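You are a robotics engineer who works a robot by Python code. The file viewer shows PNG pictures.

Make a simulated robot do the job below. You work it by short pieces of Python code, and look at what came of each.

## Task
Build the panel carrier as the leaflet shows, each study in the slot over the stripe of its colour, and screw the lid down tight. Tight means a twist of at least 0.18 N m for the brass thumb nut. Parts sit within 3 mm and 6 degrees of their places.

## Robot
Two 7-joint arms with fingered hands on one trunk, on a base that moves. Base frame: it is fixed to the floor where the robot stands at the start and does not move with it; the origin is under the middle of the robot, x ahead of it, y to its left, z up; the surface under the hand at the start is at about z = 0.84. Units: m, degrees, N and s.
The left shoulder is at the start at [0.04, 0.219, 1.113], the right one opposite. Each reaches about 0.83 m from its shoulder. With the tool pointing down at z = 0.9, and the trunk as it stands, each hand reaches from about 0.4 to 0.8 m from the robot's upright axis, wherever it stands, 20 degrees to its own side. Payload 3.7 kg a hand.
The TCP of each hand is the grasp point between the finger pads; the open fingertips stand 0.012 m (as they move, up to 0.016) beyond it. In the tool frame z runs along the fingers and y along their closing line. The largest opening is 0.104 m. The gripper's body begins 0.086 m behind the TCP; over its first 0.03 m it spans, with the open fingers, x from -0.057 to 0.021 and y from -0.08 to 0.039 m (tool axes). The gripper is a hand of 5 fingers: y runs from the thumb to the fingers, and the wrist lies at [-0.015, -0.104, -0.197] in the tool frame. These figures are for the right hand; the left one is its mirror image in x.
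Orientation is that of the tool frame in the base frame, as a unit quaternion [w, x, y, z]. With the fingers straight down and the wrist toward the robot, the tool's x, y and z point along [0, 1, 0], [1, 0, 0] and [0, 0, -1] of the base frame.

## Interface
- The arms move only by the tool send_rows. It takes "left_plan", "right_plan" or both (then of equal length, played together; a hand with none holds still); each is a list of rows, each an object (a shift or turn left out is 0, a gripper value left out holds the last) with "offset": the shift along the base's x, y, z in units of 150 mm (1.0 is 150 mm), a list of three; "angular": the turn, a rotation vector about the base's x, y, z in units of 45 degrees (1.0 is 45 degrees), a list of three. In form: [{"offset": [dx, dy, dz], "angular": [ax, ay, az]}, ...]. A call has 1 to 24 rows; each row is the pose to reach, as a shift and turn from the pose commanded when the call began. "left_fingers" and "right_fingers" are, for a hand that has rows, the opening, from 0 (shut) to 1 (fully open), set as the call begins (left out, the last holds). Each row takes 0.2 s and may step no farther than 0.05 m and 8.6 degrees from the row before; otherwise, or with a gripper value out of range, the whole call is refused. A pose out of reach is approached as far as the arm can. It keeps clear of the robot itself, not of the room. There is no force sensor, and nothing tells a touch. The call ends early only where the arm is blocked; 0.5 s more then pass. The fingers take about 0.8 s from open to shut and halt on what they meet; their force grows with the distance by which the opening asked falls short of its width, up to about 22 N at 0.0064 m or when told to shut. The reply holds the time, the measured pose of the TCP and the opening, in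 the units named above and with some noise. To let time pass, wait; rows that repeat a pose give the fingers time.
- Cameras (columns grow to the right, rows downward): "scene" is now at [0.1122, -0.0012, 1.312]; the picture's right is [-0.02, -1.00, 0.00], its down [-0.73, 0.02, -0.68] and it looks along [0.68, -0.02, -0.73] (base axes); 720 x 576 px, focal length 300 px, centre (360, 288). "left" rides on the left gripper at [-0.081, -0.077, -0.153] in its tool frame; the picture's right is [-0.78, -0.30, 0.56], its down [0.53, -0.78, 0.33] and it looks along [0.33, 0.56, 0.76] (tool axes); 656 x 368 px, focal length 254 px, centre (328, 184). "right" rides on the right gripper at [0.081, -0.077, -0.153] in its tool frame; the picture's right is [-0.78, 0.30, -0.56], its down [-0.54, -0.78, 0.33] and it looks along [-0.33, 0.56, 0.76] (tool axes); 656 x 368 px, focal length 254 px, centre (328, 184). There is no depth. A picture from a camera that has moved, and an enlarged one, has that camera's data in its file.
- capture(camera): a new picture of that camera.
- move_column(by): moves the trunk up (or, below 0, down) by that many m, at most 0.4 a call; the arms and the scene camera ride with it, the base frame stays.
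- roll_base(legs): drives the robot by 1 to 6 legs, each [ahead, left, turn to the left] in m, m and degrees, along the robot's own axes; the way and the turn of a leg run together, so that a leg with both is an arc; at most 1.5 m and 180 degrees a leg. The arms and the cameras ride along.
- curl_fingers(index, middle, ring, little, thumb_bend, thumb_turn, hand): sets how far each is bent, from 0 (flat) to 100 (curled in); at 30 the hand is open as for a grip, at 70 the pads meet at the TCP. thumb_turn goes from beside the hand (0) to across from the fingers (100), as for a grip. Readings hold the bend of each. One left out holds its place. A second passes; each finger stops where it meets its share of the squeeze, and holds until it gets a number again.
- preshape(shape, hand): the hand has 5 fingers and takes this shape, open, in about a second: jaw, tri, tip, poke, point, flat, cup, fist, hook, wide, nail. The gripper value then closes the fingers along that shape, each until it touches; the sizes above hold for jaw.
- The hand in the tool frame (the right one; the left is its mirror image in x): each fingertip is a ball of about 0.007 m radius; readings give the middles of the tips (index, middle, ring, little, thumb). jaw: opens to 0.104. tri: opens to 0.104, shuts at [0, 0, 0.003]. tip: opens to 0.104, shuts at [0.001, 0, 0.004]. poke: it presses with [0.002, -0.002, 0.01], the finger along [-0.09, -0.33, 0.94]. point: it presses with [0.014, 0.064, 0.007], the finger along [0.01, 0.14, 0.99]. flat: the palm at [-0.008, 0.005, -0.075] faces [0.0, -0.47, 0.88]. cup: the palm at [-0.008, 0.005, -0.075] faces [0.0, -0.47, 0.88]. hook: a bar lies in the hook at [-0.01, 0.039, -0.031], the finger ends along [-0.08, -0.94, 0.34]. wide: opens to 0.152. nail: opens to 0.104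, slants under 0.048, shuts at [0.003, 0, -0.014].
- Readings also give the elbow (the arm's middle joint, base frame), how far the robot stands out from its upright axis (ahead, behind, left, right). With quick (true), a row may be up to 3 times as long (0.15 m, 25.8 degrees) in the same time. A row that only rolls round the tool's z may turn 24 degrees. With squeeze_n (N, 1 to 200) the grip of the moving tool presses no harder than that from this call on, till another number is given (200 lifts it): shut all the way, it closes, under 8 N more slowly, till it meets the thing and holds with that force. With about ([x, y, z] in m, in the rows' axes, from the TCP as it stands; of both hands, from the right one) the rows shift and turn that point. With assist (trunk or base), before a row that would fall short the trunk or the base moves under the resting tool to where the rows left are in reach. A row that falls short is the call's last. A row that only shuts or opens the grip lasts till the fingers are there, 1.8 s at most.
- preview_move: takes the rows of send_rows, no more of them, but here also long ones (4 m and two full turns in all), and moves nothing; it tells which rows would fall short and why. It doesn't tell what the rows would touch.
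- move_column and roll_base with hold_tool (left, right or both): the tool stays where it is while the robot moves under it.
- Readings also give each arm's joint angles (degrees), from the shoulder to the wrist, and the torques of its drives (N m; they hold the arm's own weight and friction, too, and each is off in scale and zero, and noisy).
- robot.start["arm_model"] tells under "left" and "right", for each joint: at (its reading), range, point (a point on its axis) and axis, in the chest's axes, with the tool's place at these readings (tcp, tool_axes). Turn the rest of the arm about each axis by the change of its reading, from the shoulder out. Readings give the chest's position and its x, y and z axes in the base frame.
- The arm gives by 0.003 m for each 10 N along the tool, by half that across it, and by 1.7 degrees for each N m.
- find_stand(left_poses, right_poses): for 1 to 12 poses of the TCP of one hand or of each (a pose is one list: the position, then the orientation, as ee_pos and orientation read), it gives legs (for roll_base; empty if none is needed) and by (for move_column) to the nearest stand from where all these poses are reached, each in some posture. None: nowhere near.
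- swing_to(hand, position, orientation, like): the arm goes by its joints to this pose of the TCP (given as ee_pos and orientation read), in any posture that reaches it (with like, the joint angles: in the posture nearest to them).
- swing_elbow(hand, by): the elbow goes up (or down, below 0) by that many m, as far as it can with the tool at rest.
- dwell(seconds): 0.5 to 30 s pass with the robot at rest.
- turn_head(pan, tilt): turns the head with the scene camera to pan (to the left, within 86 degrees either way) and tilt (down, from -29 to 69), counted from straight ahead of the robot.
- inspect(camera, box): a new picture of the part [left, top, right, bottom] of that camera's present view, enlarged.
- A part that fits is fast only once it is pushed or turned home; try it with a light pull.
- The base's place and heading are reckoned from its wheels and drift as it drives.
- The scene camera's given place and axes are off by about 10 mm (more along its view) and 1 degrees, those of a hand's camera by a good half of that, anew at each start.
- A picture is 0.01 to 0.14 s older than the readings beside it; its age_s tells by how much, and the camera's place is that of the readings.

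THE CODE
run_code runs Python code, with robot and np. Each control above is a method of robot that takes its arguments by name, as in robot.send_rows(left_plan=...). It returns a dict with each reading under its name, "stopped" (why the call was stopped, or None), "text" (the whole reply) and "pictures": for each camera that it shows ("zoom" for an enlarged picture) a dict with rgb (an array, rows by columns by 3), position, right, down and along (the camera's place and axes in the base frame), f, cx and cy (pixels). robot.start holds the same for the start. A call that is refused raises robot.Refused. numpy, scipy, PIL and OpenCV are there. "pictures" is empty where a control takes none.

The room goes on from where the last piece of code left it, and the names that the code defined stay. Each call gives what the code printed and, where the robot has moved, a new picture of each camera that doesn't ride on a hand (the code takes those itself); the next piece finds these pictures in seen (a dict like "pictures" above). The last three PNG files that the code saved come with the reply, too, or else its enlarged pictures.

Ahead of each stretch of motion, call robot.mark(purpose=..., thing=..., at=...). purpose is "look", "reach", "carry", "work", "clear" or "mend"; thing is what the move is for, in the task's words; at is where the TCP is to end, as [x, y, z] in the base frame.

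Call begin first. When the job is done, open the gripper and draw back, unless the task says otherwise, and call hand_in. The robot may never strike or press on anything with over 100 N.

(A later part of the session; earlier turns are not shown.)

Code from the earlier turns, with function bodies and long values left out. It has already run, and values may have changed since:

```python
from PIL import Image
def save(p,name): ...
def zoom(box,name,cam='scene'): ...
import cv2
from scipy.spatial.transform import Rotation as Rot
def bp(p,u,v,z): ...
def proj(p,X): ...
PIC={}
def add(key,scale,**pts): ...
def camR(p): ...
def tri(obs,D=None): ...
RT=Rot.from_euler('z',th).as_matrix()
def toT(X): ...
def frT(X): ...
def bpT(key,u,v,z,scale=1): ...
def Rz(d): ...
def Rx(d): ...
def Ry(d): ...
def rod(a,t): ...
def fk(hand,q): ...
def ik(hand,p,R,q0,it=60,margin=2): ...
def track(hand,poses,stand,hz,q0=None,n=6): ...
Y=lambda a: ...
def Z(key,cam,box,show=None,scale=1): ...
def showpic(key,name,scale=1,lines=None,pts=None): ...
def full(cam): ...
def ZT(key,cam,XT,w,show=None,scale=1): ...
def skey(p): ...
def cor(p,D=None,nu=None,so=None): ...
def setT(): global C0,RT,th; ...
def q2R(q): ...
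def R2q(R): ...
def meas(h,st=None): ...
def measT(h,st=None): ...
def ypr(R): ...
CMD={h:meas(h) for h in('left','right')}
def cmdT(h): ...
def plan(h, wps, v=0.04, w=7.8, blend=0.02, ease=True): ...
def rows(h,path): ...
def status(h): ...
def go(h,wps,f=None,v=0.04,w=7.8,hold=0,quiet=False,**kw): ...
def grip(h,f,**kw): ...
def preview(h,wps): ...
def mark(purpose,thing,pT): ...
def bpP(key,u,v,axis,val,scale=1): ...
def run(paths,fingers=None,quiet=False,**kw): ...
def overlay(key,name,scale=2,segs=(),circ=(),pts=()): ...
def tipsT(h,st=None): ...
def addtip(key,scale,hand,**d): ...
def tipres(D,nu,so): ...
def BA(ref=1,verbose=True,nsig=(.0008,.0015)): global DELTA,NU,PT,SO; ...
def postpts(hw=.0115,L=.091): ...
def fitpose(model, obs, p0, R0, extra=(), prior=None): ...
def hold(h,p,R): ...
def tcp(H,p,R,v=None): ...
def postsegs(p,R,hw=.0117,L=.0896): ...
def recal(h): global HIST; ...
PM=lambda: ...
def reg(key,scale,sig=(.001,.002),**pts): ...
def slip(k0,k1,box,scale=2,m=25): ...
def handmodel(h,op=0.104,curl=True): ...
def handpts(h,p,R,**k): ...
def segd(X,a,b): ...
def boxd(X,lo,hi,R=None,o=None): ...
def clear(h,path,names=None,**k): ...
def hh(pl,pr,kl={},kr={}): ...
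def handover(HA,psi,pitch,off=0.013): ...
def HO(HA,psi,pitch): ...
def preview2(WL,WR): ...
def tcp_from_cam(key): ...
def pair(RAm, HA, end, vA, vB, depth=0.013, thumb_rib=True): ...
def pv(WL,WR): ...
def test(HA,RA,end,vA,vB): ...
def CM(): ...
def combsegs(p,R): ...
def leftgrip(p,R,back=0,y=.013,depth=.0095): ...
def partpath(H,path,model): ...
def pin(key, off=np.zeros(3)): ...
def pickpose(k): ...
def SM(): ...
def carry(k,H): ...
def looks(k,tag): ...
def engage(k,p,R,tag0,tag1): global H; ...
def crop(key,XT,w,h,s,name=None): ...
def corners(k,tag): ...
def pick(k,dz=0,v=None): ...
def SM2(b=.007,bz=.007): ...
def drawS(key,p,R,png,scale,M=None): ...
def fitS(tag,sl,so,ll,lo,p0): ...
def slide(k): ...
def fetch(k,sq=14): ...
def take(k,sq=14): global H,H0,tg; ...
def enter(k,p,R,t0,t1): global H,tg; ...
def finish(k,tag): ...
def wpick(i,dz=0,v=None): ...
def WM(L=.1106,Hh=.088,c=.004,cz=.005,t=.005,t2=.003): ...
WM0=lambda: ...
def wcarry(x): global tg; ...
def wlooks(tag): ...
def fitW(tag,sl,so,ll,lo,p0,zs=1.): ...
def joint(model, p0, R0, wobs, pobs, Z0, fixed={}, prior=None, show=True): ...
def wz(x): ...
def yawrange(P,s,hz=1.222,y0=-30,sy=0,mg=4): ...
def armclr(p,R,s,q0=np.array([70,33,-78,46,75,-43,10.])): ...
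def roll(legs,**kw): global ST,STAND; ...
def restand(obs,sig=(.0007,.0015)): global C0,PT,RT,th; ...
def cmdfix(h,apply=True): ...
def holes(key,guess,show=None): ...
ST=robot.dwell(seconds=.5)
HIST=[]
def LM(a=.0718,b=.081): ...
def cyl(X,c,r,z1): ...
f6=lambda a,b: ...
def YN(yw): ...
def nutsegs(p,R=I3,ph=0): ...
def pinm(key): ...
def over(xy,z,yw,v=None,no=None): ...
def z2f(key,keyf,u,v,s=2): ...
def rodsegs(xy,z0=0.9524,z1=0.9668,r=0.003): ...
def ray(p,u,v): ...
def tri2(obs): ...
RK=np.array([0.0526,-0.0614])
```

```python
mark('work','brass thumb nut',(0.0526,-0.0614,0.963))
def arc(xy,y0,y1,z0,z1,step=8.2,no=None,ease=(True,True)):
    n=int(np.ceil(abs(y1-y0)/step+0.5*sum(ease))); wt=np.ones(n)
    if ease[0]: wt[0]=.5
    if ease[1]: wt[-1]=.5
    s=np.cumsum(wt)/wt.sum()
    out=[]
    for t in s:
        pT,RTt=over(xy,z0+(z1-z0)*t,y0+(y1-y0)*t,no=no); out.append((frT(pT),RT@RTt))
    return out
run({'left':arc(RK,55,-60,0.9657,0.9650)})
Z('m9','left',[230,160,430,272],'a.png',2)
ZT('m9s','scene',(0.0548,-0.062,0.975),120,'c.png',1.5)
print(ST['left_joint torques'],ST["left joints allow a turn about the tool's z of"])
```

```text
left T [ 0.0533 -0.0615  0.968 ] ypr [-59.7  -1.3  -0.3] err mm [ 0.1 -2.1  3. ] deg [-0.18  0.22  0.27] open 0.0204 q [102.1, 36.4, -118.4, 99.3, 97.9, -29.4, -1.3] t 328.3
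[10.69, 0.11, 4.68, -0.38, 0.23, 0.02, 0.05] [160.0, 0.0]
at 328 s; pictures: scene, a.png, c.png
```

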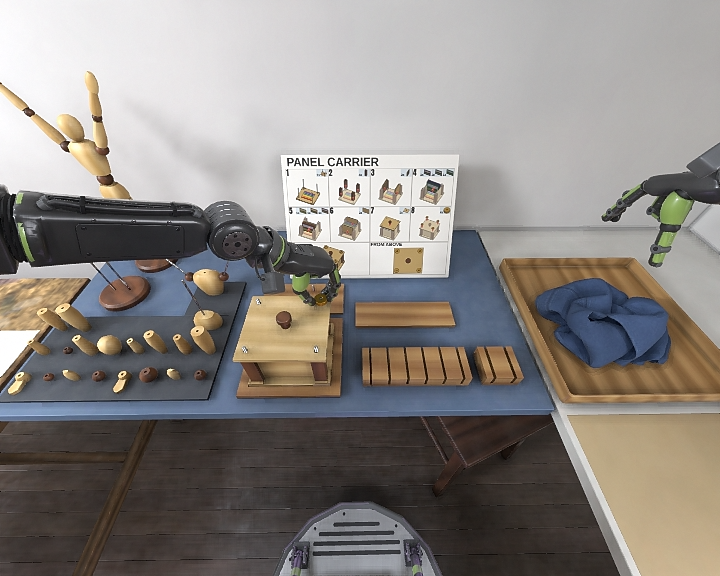

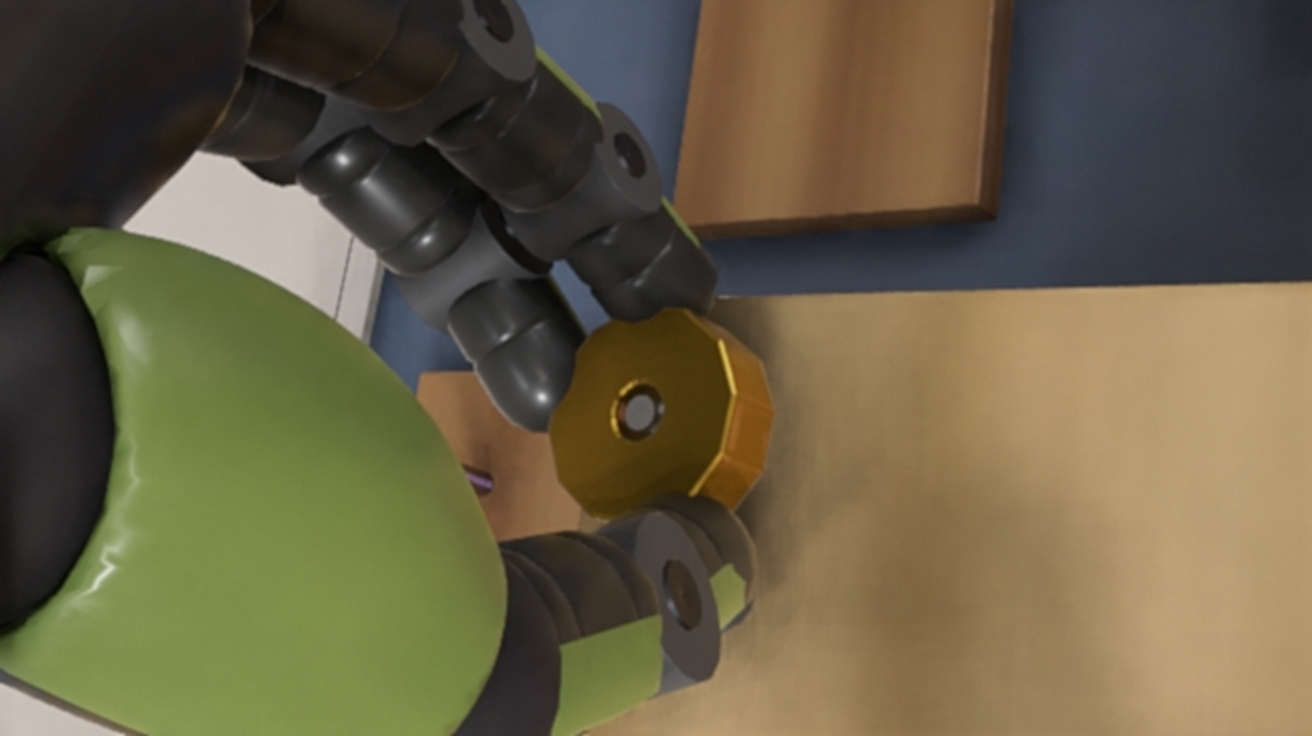

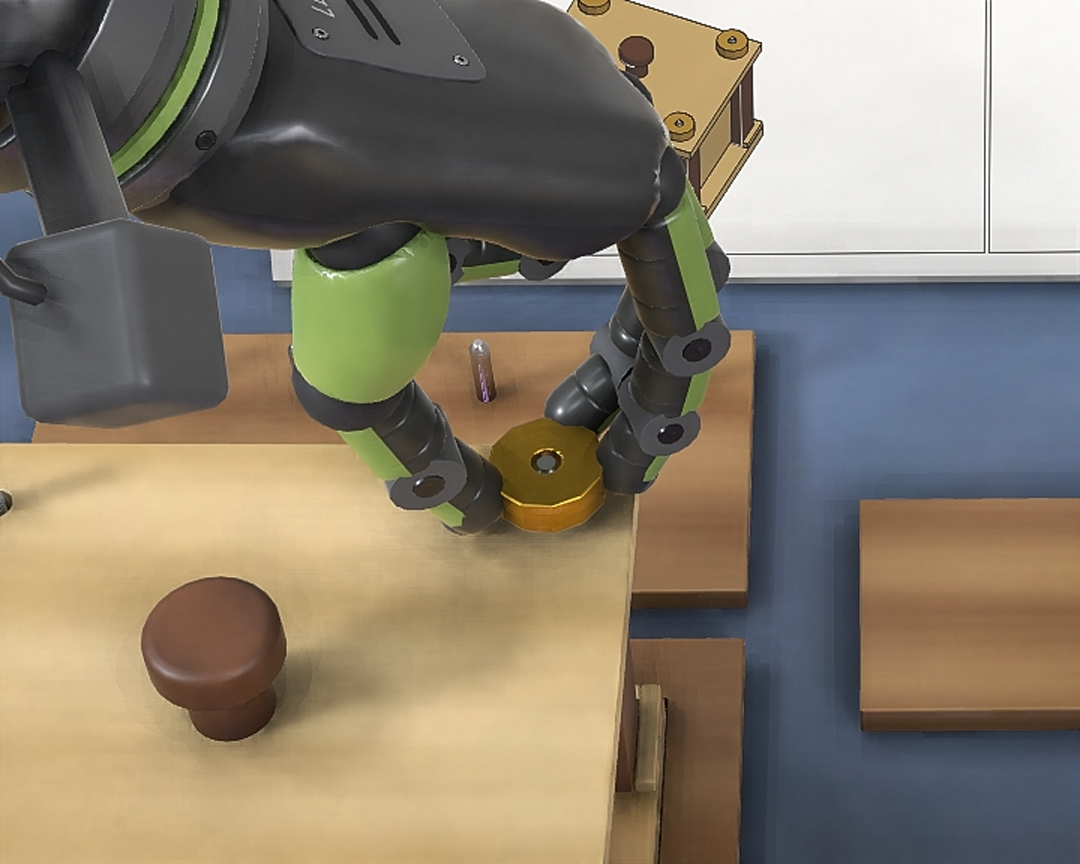

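```python
print(pv([over(RK,0.965,a) for a in (-90,-120,-150,-180,-195)],None))
run({'left':arc(RK,-60,-180,0.9655,0.9655)})
Z('m10','left',[230,160,430,272],'a.png',2)
ZT('m10s','scene',(0.0548,-0.062,0.975),120,'c.png',1.5)
print(ST['left_joint torques'],ST["left joints allow a turn about the tool's z of"])
```

```text
every row is in reach
left T [ 0.0548 -0.0642  0.9672] ypr [-179.7   -1.8    0.1] err mm [ 0.8 -1.3  1.7] deg [-0.08  0.61  0.26] open 0.0197 q [85.7, -1.2, -97.6, 31.9, 116.5, -114.4, -143.3] t 331.7
[13.76, 1.47, 2.42, -0.62, -0.08, -0.72, 0.04] [30.0, -120.0]
at 332 s; pictures: scene, a.png, c.png
```

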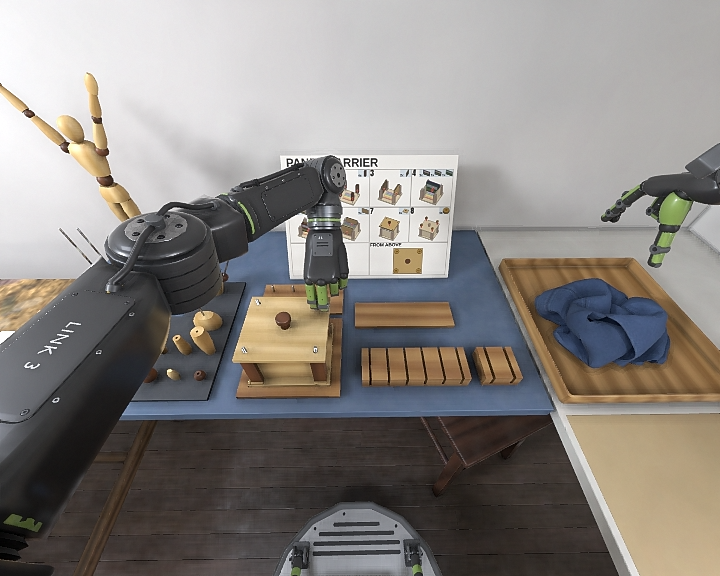

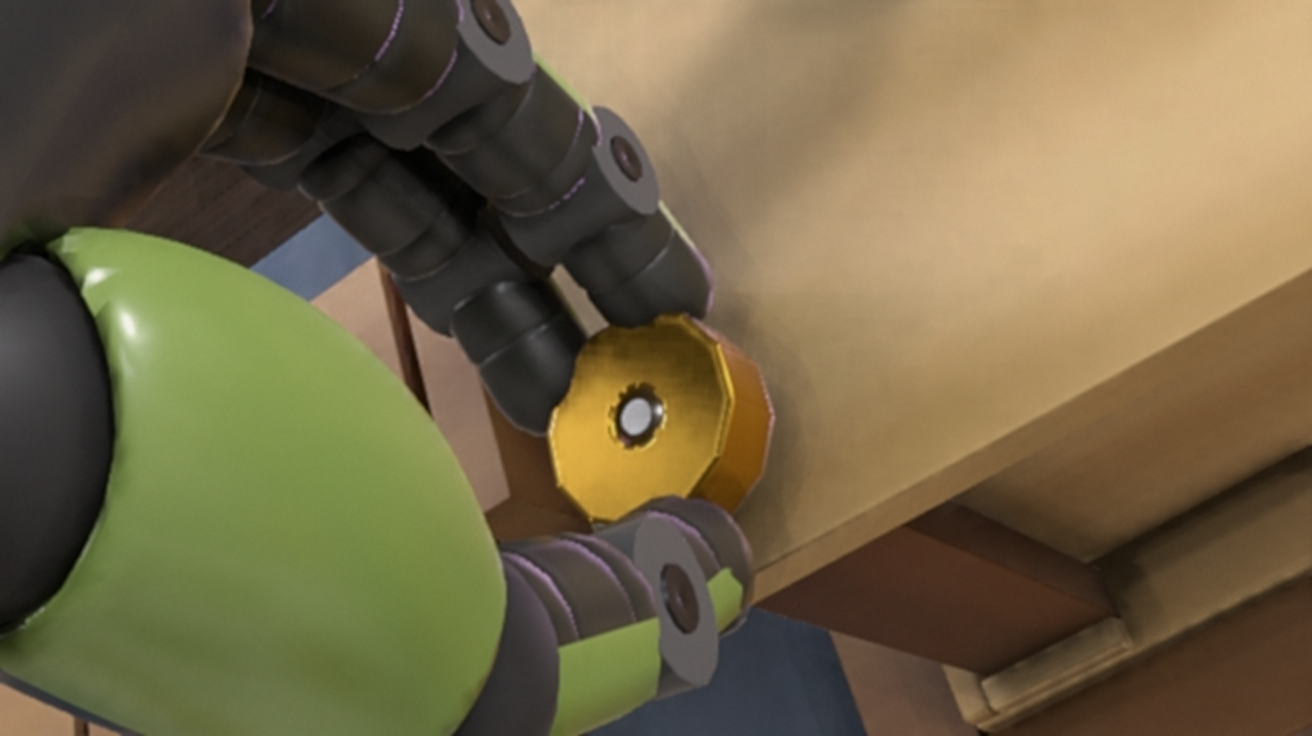

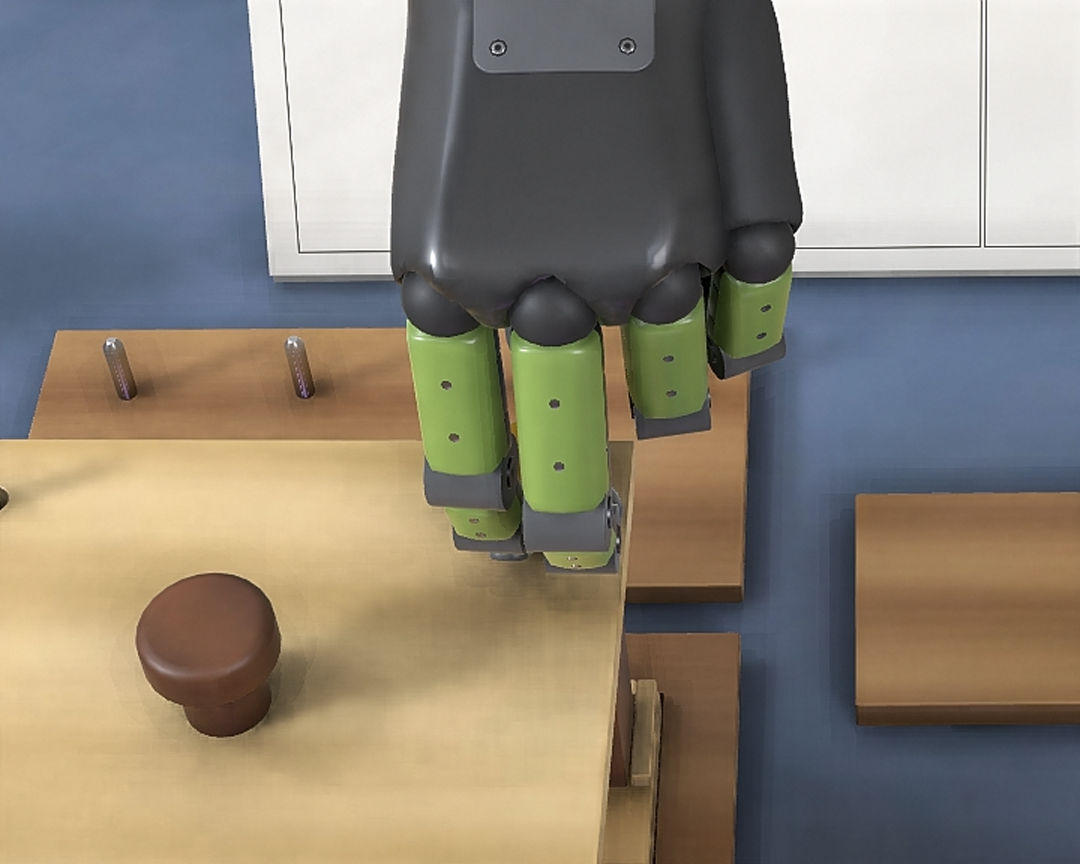

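```python
Z('m10z','left',[295,200,365,245],'a.png',2)
Z('lf8','scene',[410,205,455,241],'b.png',1.5)
Z('m10f','left',[0,0,656,368],'c.png',2)
z=PIC['m9s']; Image.fromarray(cv2.resize(np.ascontiguousarray(z['rgb'][0:150,370:530].astype('uint8')),None,fx=6,fy=6,interpolation=cv2.INTER_CUBIC)).save('b.png')
z=PIC['m4f']; Image.fromarray(cv2.resize(np.ascontiguousarray(z['rgb'][45:130,425:520].astype('uint8')),None,fx=9,fy=9,interpolation=cv2.INTER_CUBIC)).save('c.png')
```

```text
at 332 s; pictures: a.png, b.png, c.png
```

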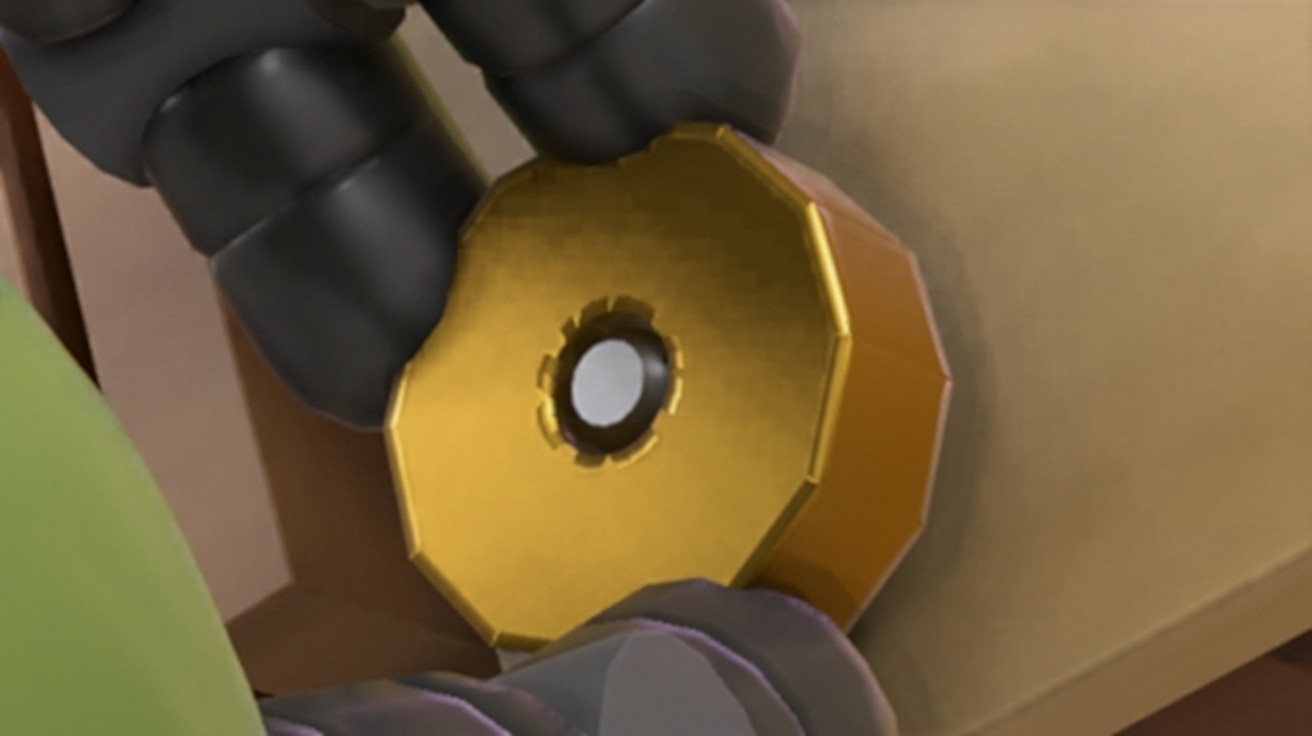

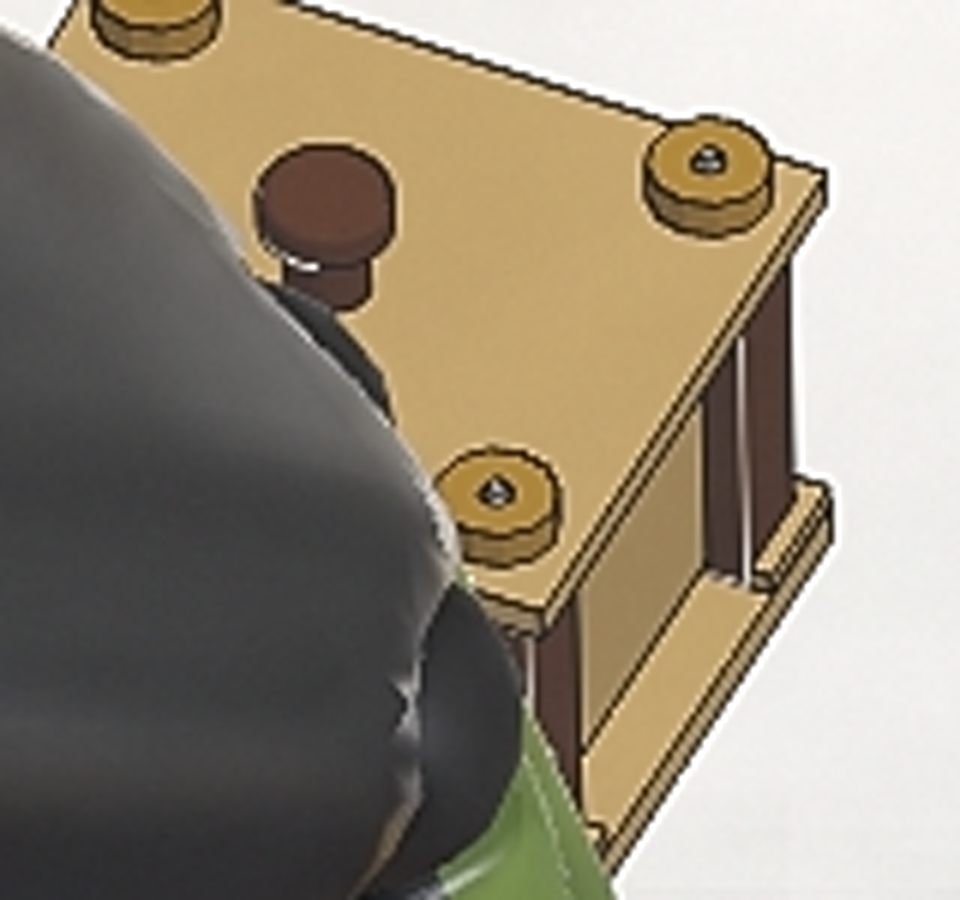

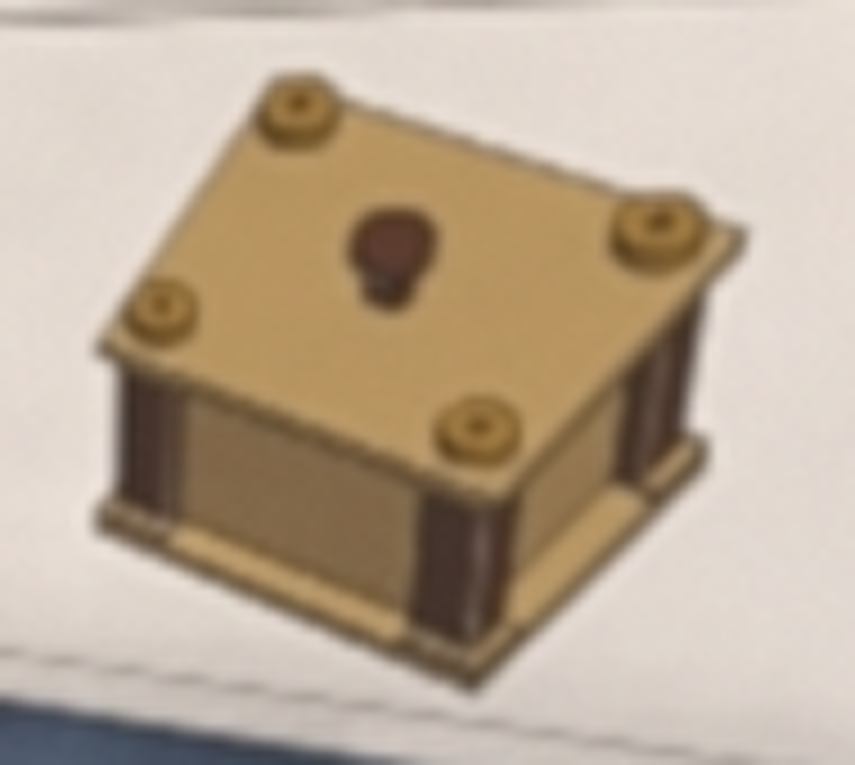

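```python
for y0 in (75,90,105):
    ang=list(range(-165,y0+1,15)); 
    print(y0,len(ang),pv([over(RK,0.967,a) for a in ang],None)[:300])
clear('left',[(frT((0.0548,-0.062,0.9635)),RT@YN(a)) for a in range(100,-201,-10)],names=['mrod','leaf','knob','mann'],op=0.045)
```

```text
75 17 left hand would fall short: row 13, 14, 15, 16, 17 (row 13: joint 6, 7 at its end (1 is at the shoulder); short by 0.002 m and 127.0 degrees; another posture of the arm r
90 18 left hand would fall short: row 13, 14, 15, 16, 17, 18 (row 13: joint 6, 7 at its end (1 is at the shoulder); short by 0.002 m and 127.0 degrees; another posture of the a
105 19 left hand would fall short: row 13, 14, 15, 16, 17, 18, 19 (row 13: joint 6, 7 at its end (1 is at the shoulder); short by 0.002 m and 127.0 degrees; another posture of t
{'mrod': (114, 27), 'leaf': (176, 27), 'knob': (19, 15), 'mann': (178, 19)} of 31
at 332 s; pictures: scene
```

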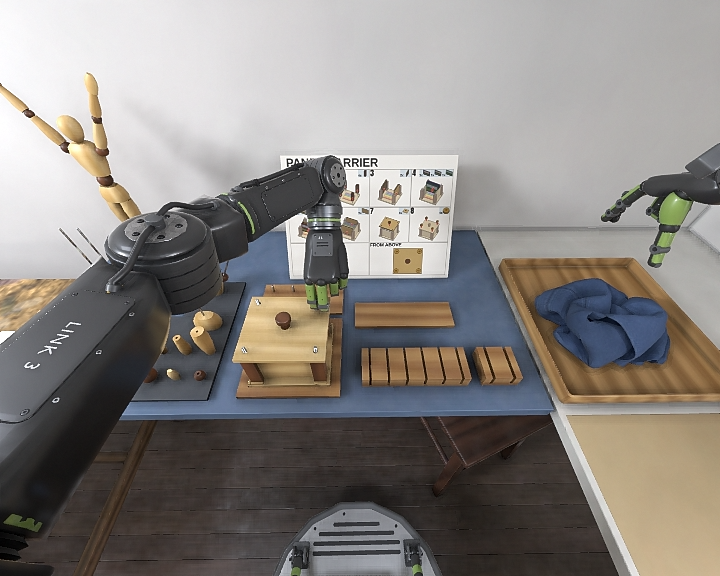

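```python
def rows(h,path):
    p0,R0=CMD[h]; out=[]; prev=np.zeros(3)
    for p,R in path:
        v=Rot.from_matrix(R@R0.T).as_rotvec(); n=np.linalg.norm(v)
        if n>1e-6:
            v=min([v*(1+2*np.pi*k/n) for k in(-2,-1,0,1,2)],key=lambda c:np.linalg.norm(c-prev))
        prev=v
        out.append({'offset':[float(x) for x in (p-p0)/.15],'angular':[float(x) for x in np.degrees(v)/45]})
    return out
for y0 in (75,90,105,120):
    ang=list(range(-165,y0+1,15)); 
    print(y0,len(ang),pv([over(RK,0.967,a) for a in ang],None)[:300])
print(pv([over(RK,0.967,a) for a in (-190,-200,-210,-220)],None)[:300])
print([ (j['range']) for j in robot.start['arm_model']['left']['joints']] if 'joints' in robot.start['arm_model']['left'] else robot.start['arm_model']['left'])
```

```text
75 17 every row is in reach
90 18 every row is in reach
105 19 every row is in reach
120 20 every row is in reach
every row is in reach
{'at': [64.91, 58.55, -24.35, 113.05, 66.67, -106.64, 33.72], 'range': [[-66.0, 170.0], [-23.0, 147.0], [-147.0, 147.0], [2.0, 144.0], [-164.0, 164.0], [-115.0, 115.0], [-172.0, 172.0]], 'point': [[0.038, 0.1498, 0.0008], [0.038, 0.2184, 0.0008], [0.0831, 0.2996, -0.0201], [0.2021, 0.4847, -0.0554], [0.2597, 0.4488, 0.0123], [0.3517, 0.3428, 0.1535], [0.3849, 0.3428, 0.1096]], 'axis': [[0.0, -1.0, -0.0007], [0.4225, -0.0006, 0.9064], [-0.473, -0.8532, 0.2199], [0.5302, -0.4749, -0.7024], [-0.4624, 0.5324, -0.7091], [-0.4425, -0.8315, -0.3358], [-0.6038, -0.0005, 0.7971]], 'slides': [False, False, False, False, False, False, False], 'tcp': [0.4567, 0.328, -0.0435], 'tool_axes': [[0.0001, 1.0, 0.0007], [1.0, -0.0001, 0.0025], [0.0025, 0.0007, -1.0]]}
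at 332 s; pictures: scene
```

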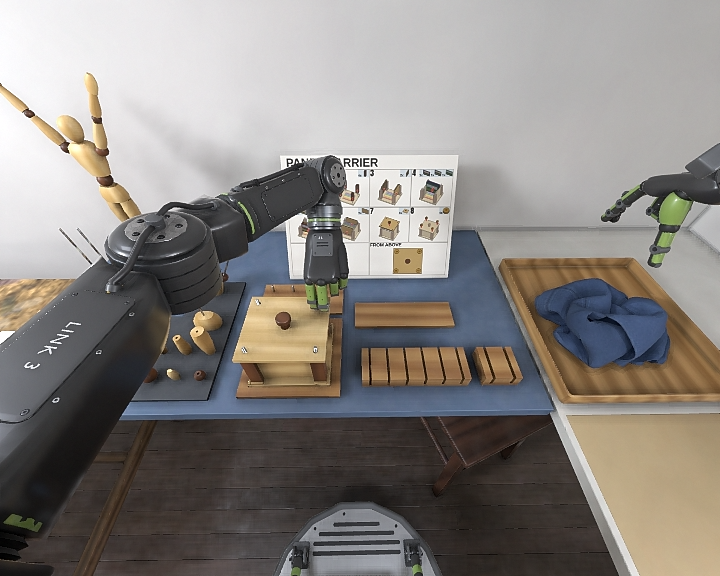

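```python
def turn(path,f=None,**kw):
    global ST
    assert len(path)<=24
    a=dict(kw); a['left_plan']=rows('left',path)
    if f is not None: a['left_fingers']=float(f)
    r=robot.send_rows(**a); ST=r; CMD['left']=path[-1]
    status('left')
    if r['stopped']:
        print('STOPPED',r['stopped']); CMD['left']=meas('left'); raise RuntimeError('stopped')
    p,R=meas('left'); HIST.append(('left',p-CMD['left'][0],Rot.from_matrix(R@CMD['left'][1].T).as_rotvec(),True))
    return r
RK=np.array([0.0528,-0.0618])
turn([CMD['left']]+arc(RK,-180,80,0.9662,0.9662,step=19),f=0.385,quick=True)
Z('m11','left',[230,160,430,272],'a.png',2)
ZT('m11s','scene',(0.0548,-0.062,0.975),120,'c.png',1.5)
print(ST['left_joint torques'],ST["left joints allow a turn about the tool's z of"])
```

```text
left T [ 0.0513 -0.0629  0.9662] ypr [80.3 -1.4 -0.2] err mm [0.3 0.  0. ] deg [ 0.13 -0.21  0.32] open 0.0418 q [93.5, 4.4, -106.9, 78.1, 79.3, -108.5, 152.1] t 336.3
[13.4, 0.93, 4.33, -0.81, -0.51, -0.86, 0.05] [130.0, -30.0]
at 336 s; pictures: scene, a.png, c.png
```

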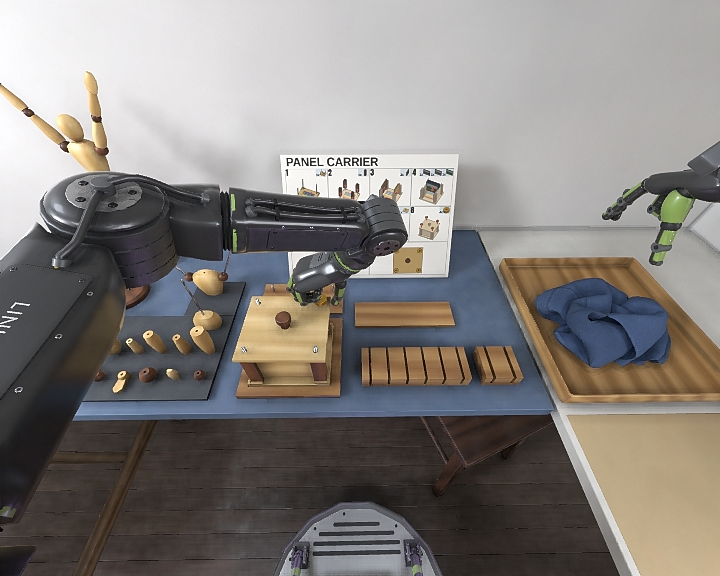

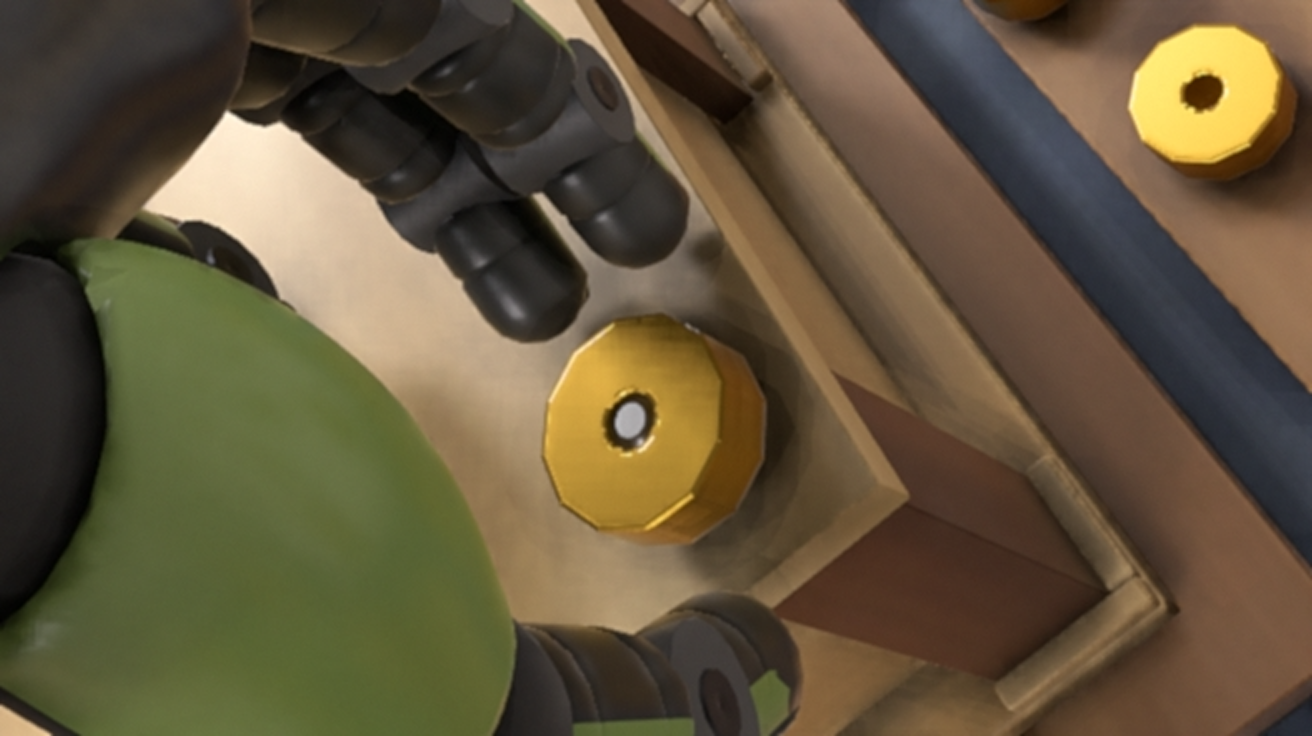

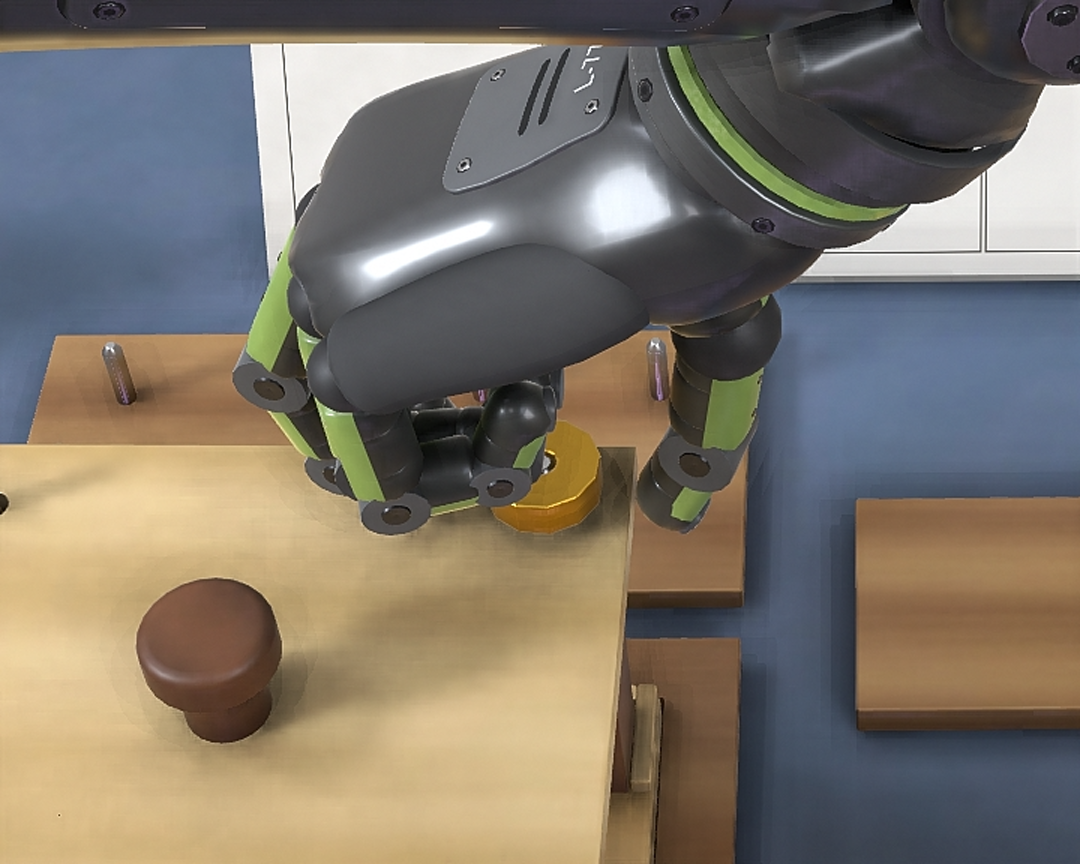

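```python
RK=np.array([0.0525,-0.0619])
P=arc(RK,80,-175,0.9665,0.9657,step=11.8); print(len(P))
turn([CMD['left']]+P,f=0.10,quick=True,squeeze_n=18)
Z('m12','left',[230,160,430,272],'a.png',2)
Z('m12z','left',[295,200,365,245],'b.png',2)
print(ST['left_joint torques'],ST["left joints allow a turn about the tool's z of"])
```

```text
23
left T [ 0.0549 -0.0633  0.9653] ypr [-174.7   -1.5   -0.4] err mm [ 0.8 -0.  -0.4] deg [0.33 0.33 0.25] open 0.0164 q [87.2, 0.5, -101.1, 34.2, 122.1, -111.4, -138.3] t 342.4
[16.71, 0.44, 3.68, -1.25, 0.48, -0.48, 0.02] [30.0, -120.0]
at 342 s; pictures: scene, a.png, b.png
```

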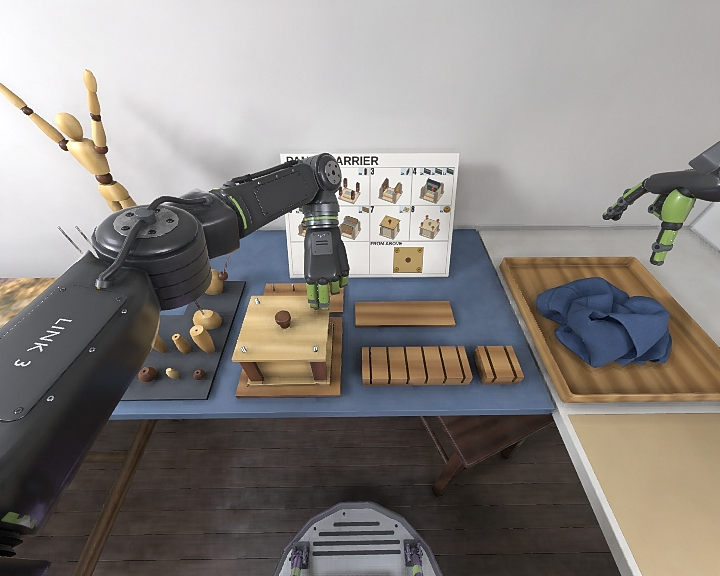

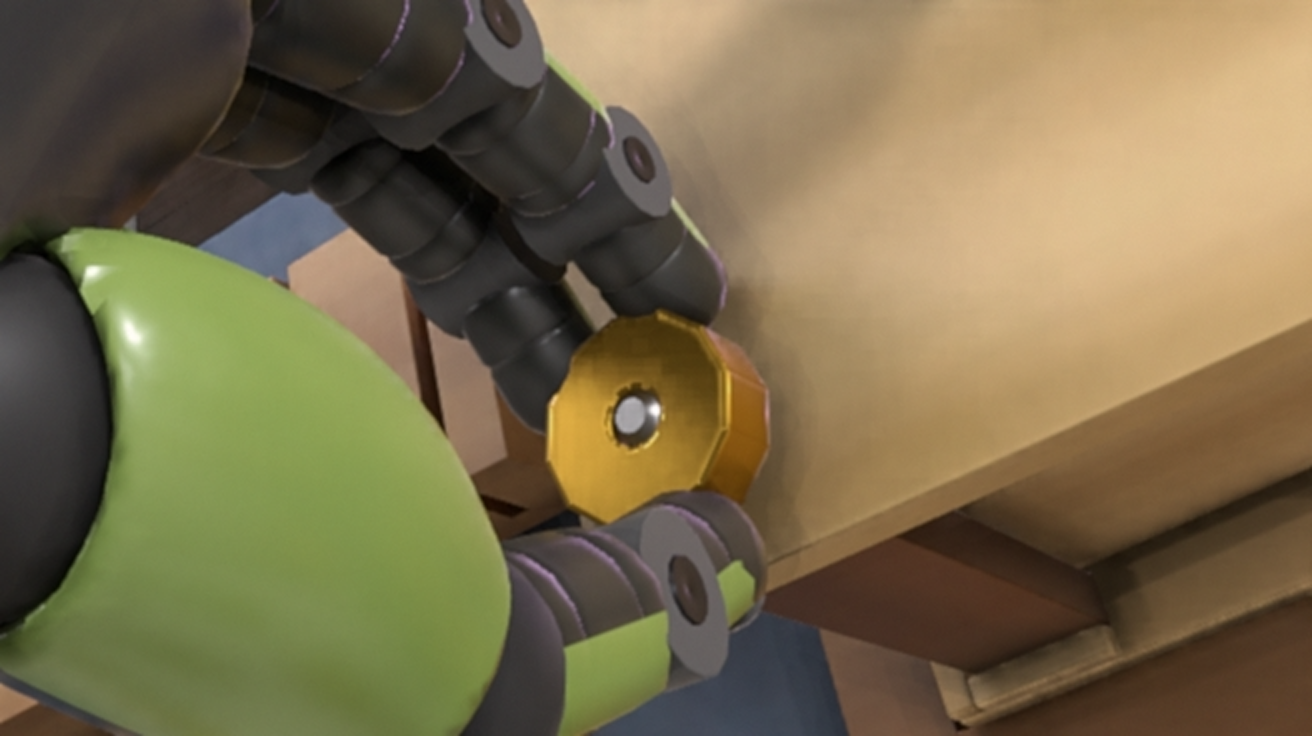

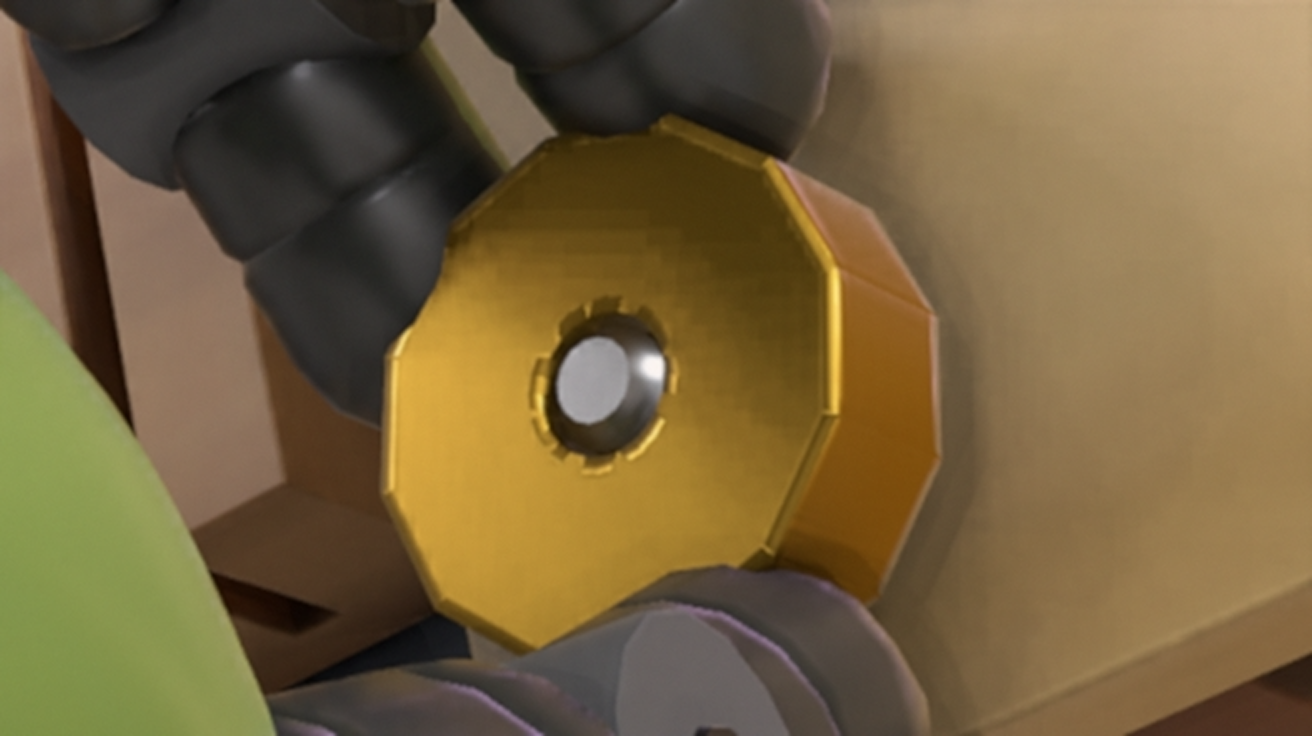

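```python
def back(xy,y0,y1,z0,z1=None):
    turn([CMD['left']]+arc(xy,y0,y1,z0,z0 if z1 is None else z1,step=20),f=0.385,quick=True)
def stroke(xy,y0,y1,z0,z1,sq=12,f=0.10,step=11.8):
    turn([CMD['left']]+arc(xy,y0,y1,z0,z1,step=step),f=f,quick=True,squeeze_n=sq)
    print('  torque',ST['left_joint torques'])
back(RK,-175,80,0.9657,0.9660)
stroke(RK,80,-175,0.9660,0.9652)
Z('m13z','left',[295,200,365,245],'a.png',2)
if abs(ST['left_joint torques'][6])<0.14:
    back(RK,-175,80,0.9652,0.9652)
    stroke(RK,80,-175,0.9652,0.9644)
    Z('m14z','left',[295,200,365,245],'b.png',2)
    Z('m14','left',[230,160,430,272],'c.png',2)
```

```text
left T [ 0.0493 -0.0633  0.9667] ypr [80.4 -1.5 -0.3] err mm [-1.5 -0.3  0.7] deg [ 0.22 -0.35  0.43] open 0.042 q [96.0, 3.5, -110.8, 78.4, 82.9, -105.6, 153.1] t 347.3
left T [ 0.0538 -0.0634  0.9658] ypr [-174.7   -1.5   -0.4] err mm [-0.3 -0.2  0.6] deg [0.33 0.33 0.25] open 0.0199 q [87.2, 0.5, -101.5, 34.3, 122.4, -111.2, -138.6] t 353.2
  torque [14.6, 1.81, 2.76, -1.03, -0.12, -1.25, 0.1]
left T [ 0.0504 -0.063   0.9654] ypr [80.2 -1.6 -0.3] err mm [-0.4  0.1  0.2] deg [ 0.33 -0.37  0.2 ] open 0.041 q [95.2, 3.9, -109.4, 78.4, 81.5, -106.6, 152.8] t 357.7
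left T [ 0.0543 -0.064   0.9655] ypr [-175.    -1.9   -0.1] err mm [ 0.2 -0.7  1.1] deg [ 0.03  0.68 -0.  ] open 0.0211 q [86.3, 0.2, -100.0, 33.3, 120.8, -111.7, -139.0] t 363.5
  torque [15.79, 0.71, 3.26, -0.5, 0.57, -0.19, 0.03]
at 363 s; pictures: scene, a.png, b.png, c.png
```

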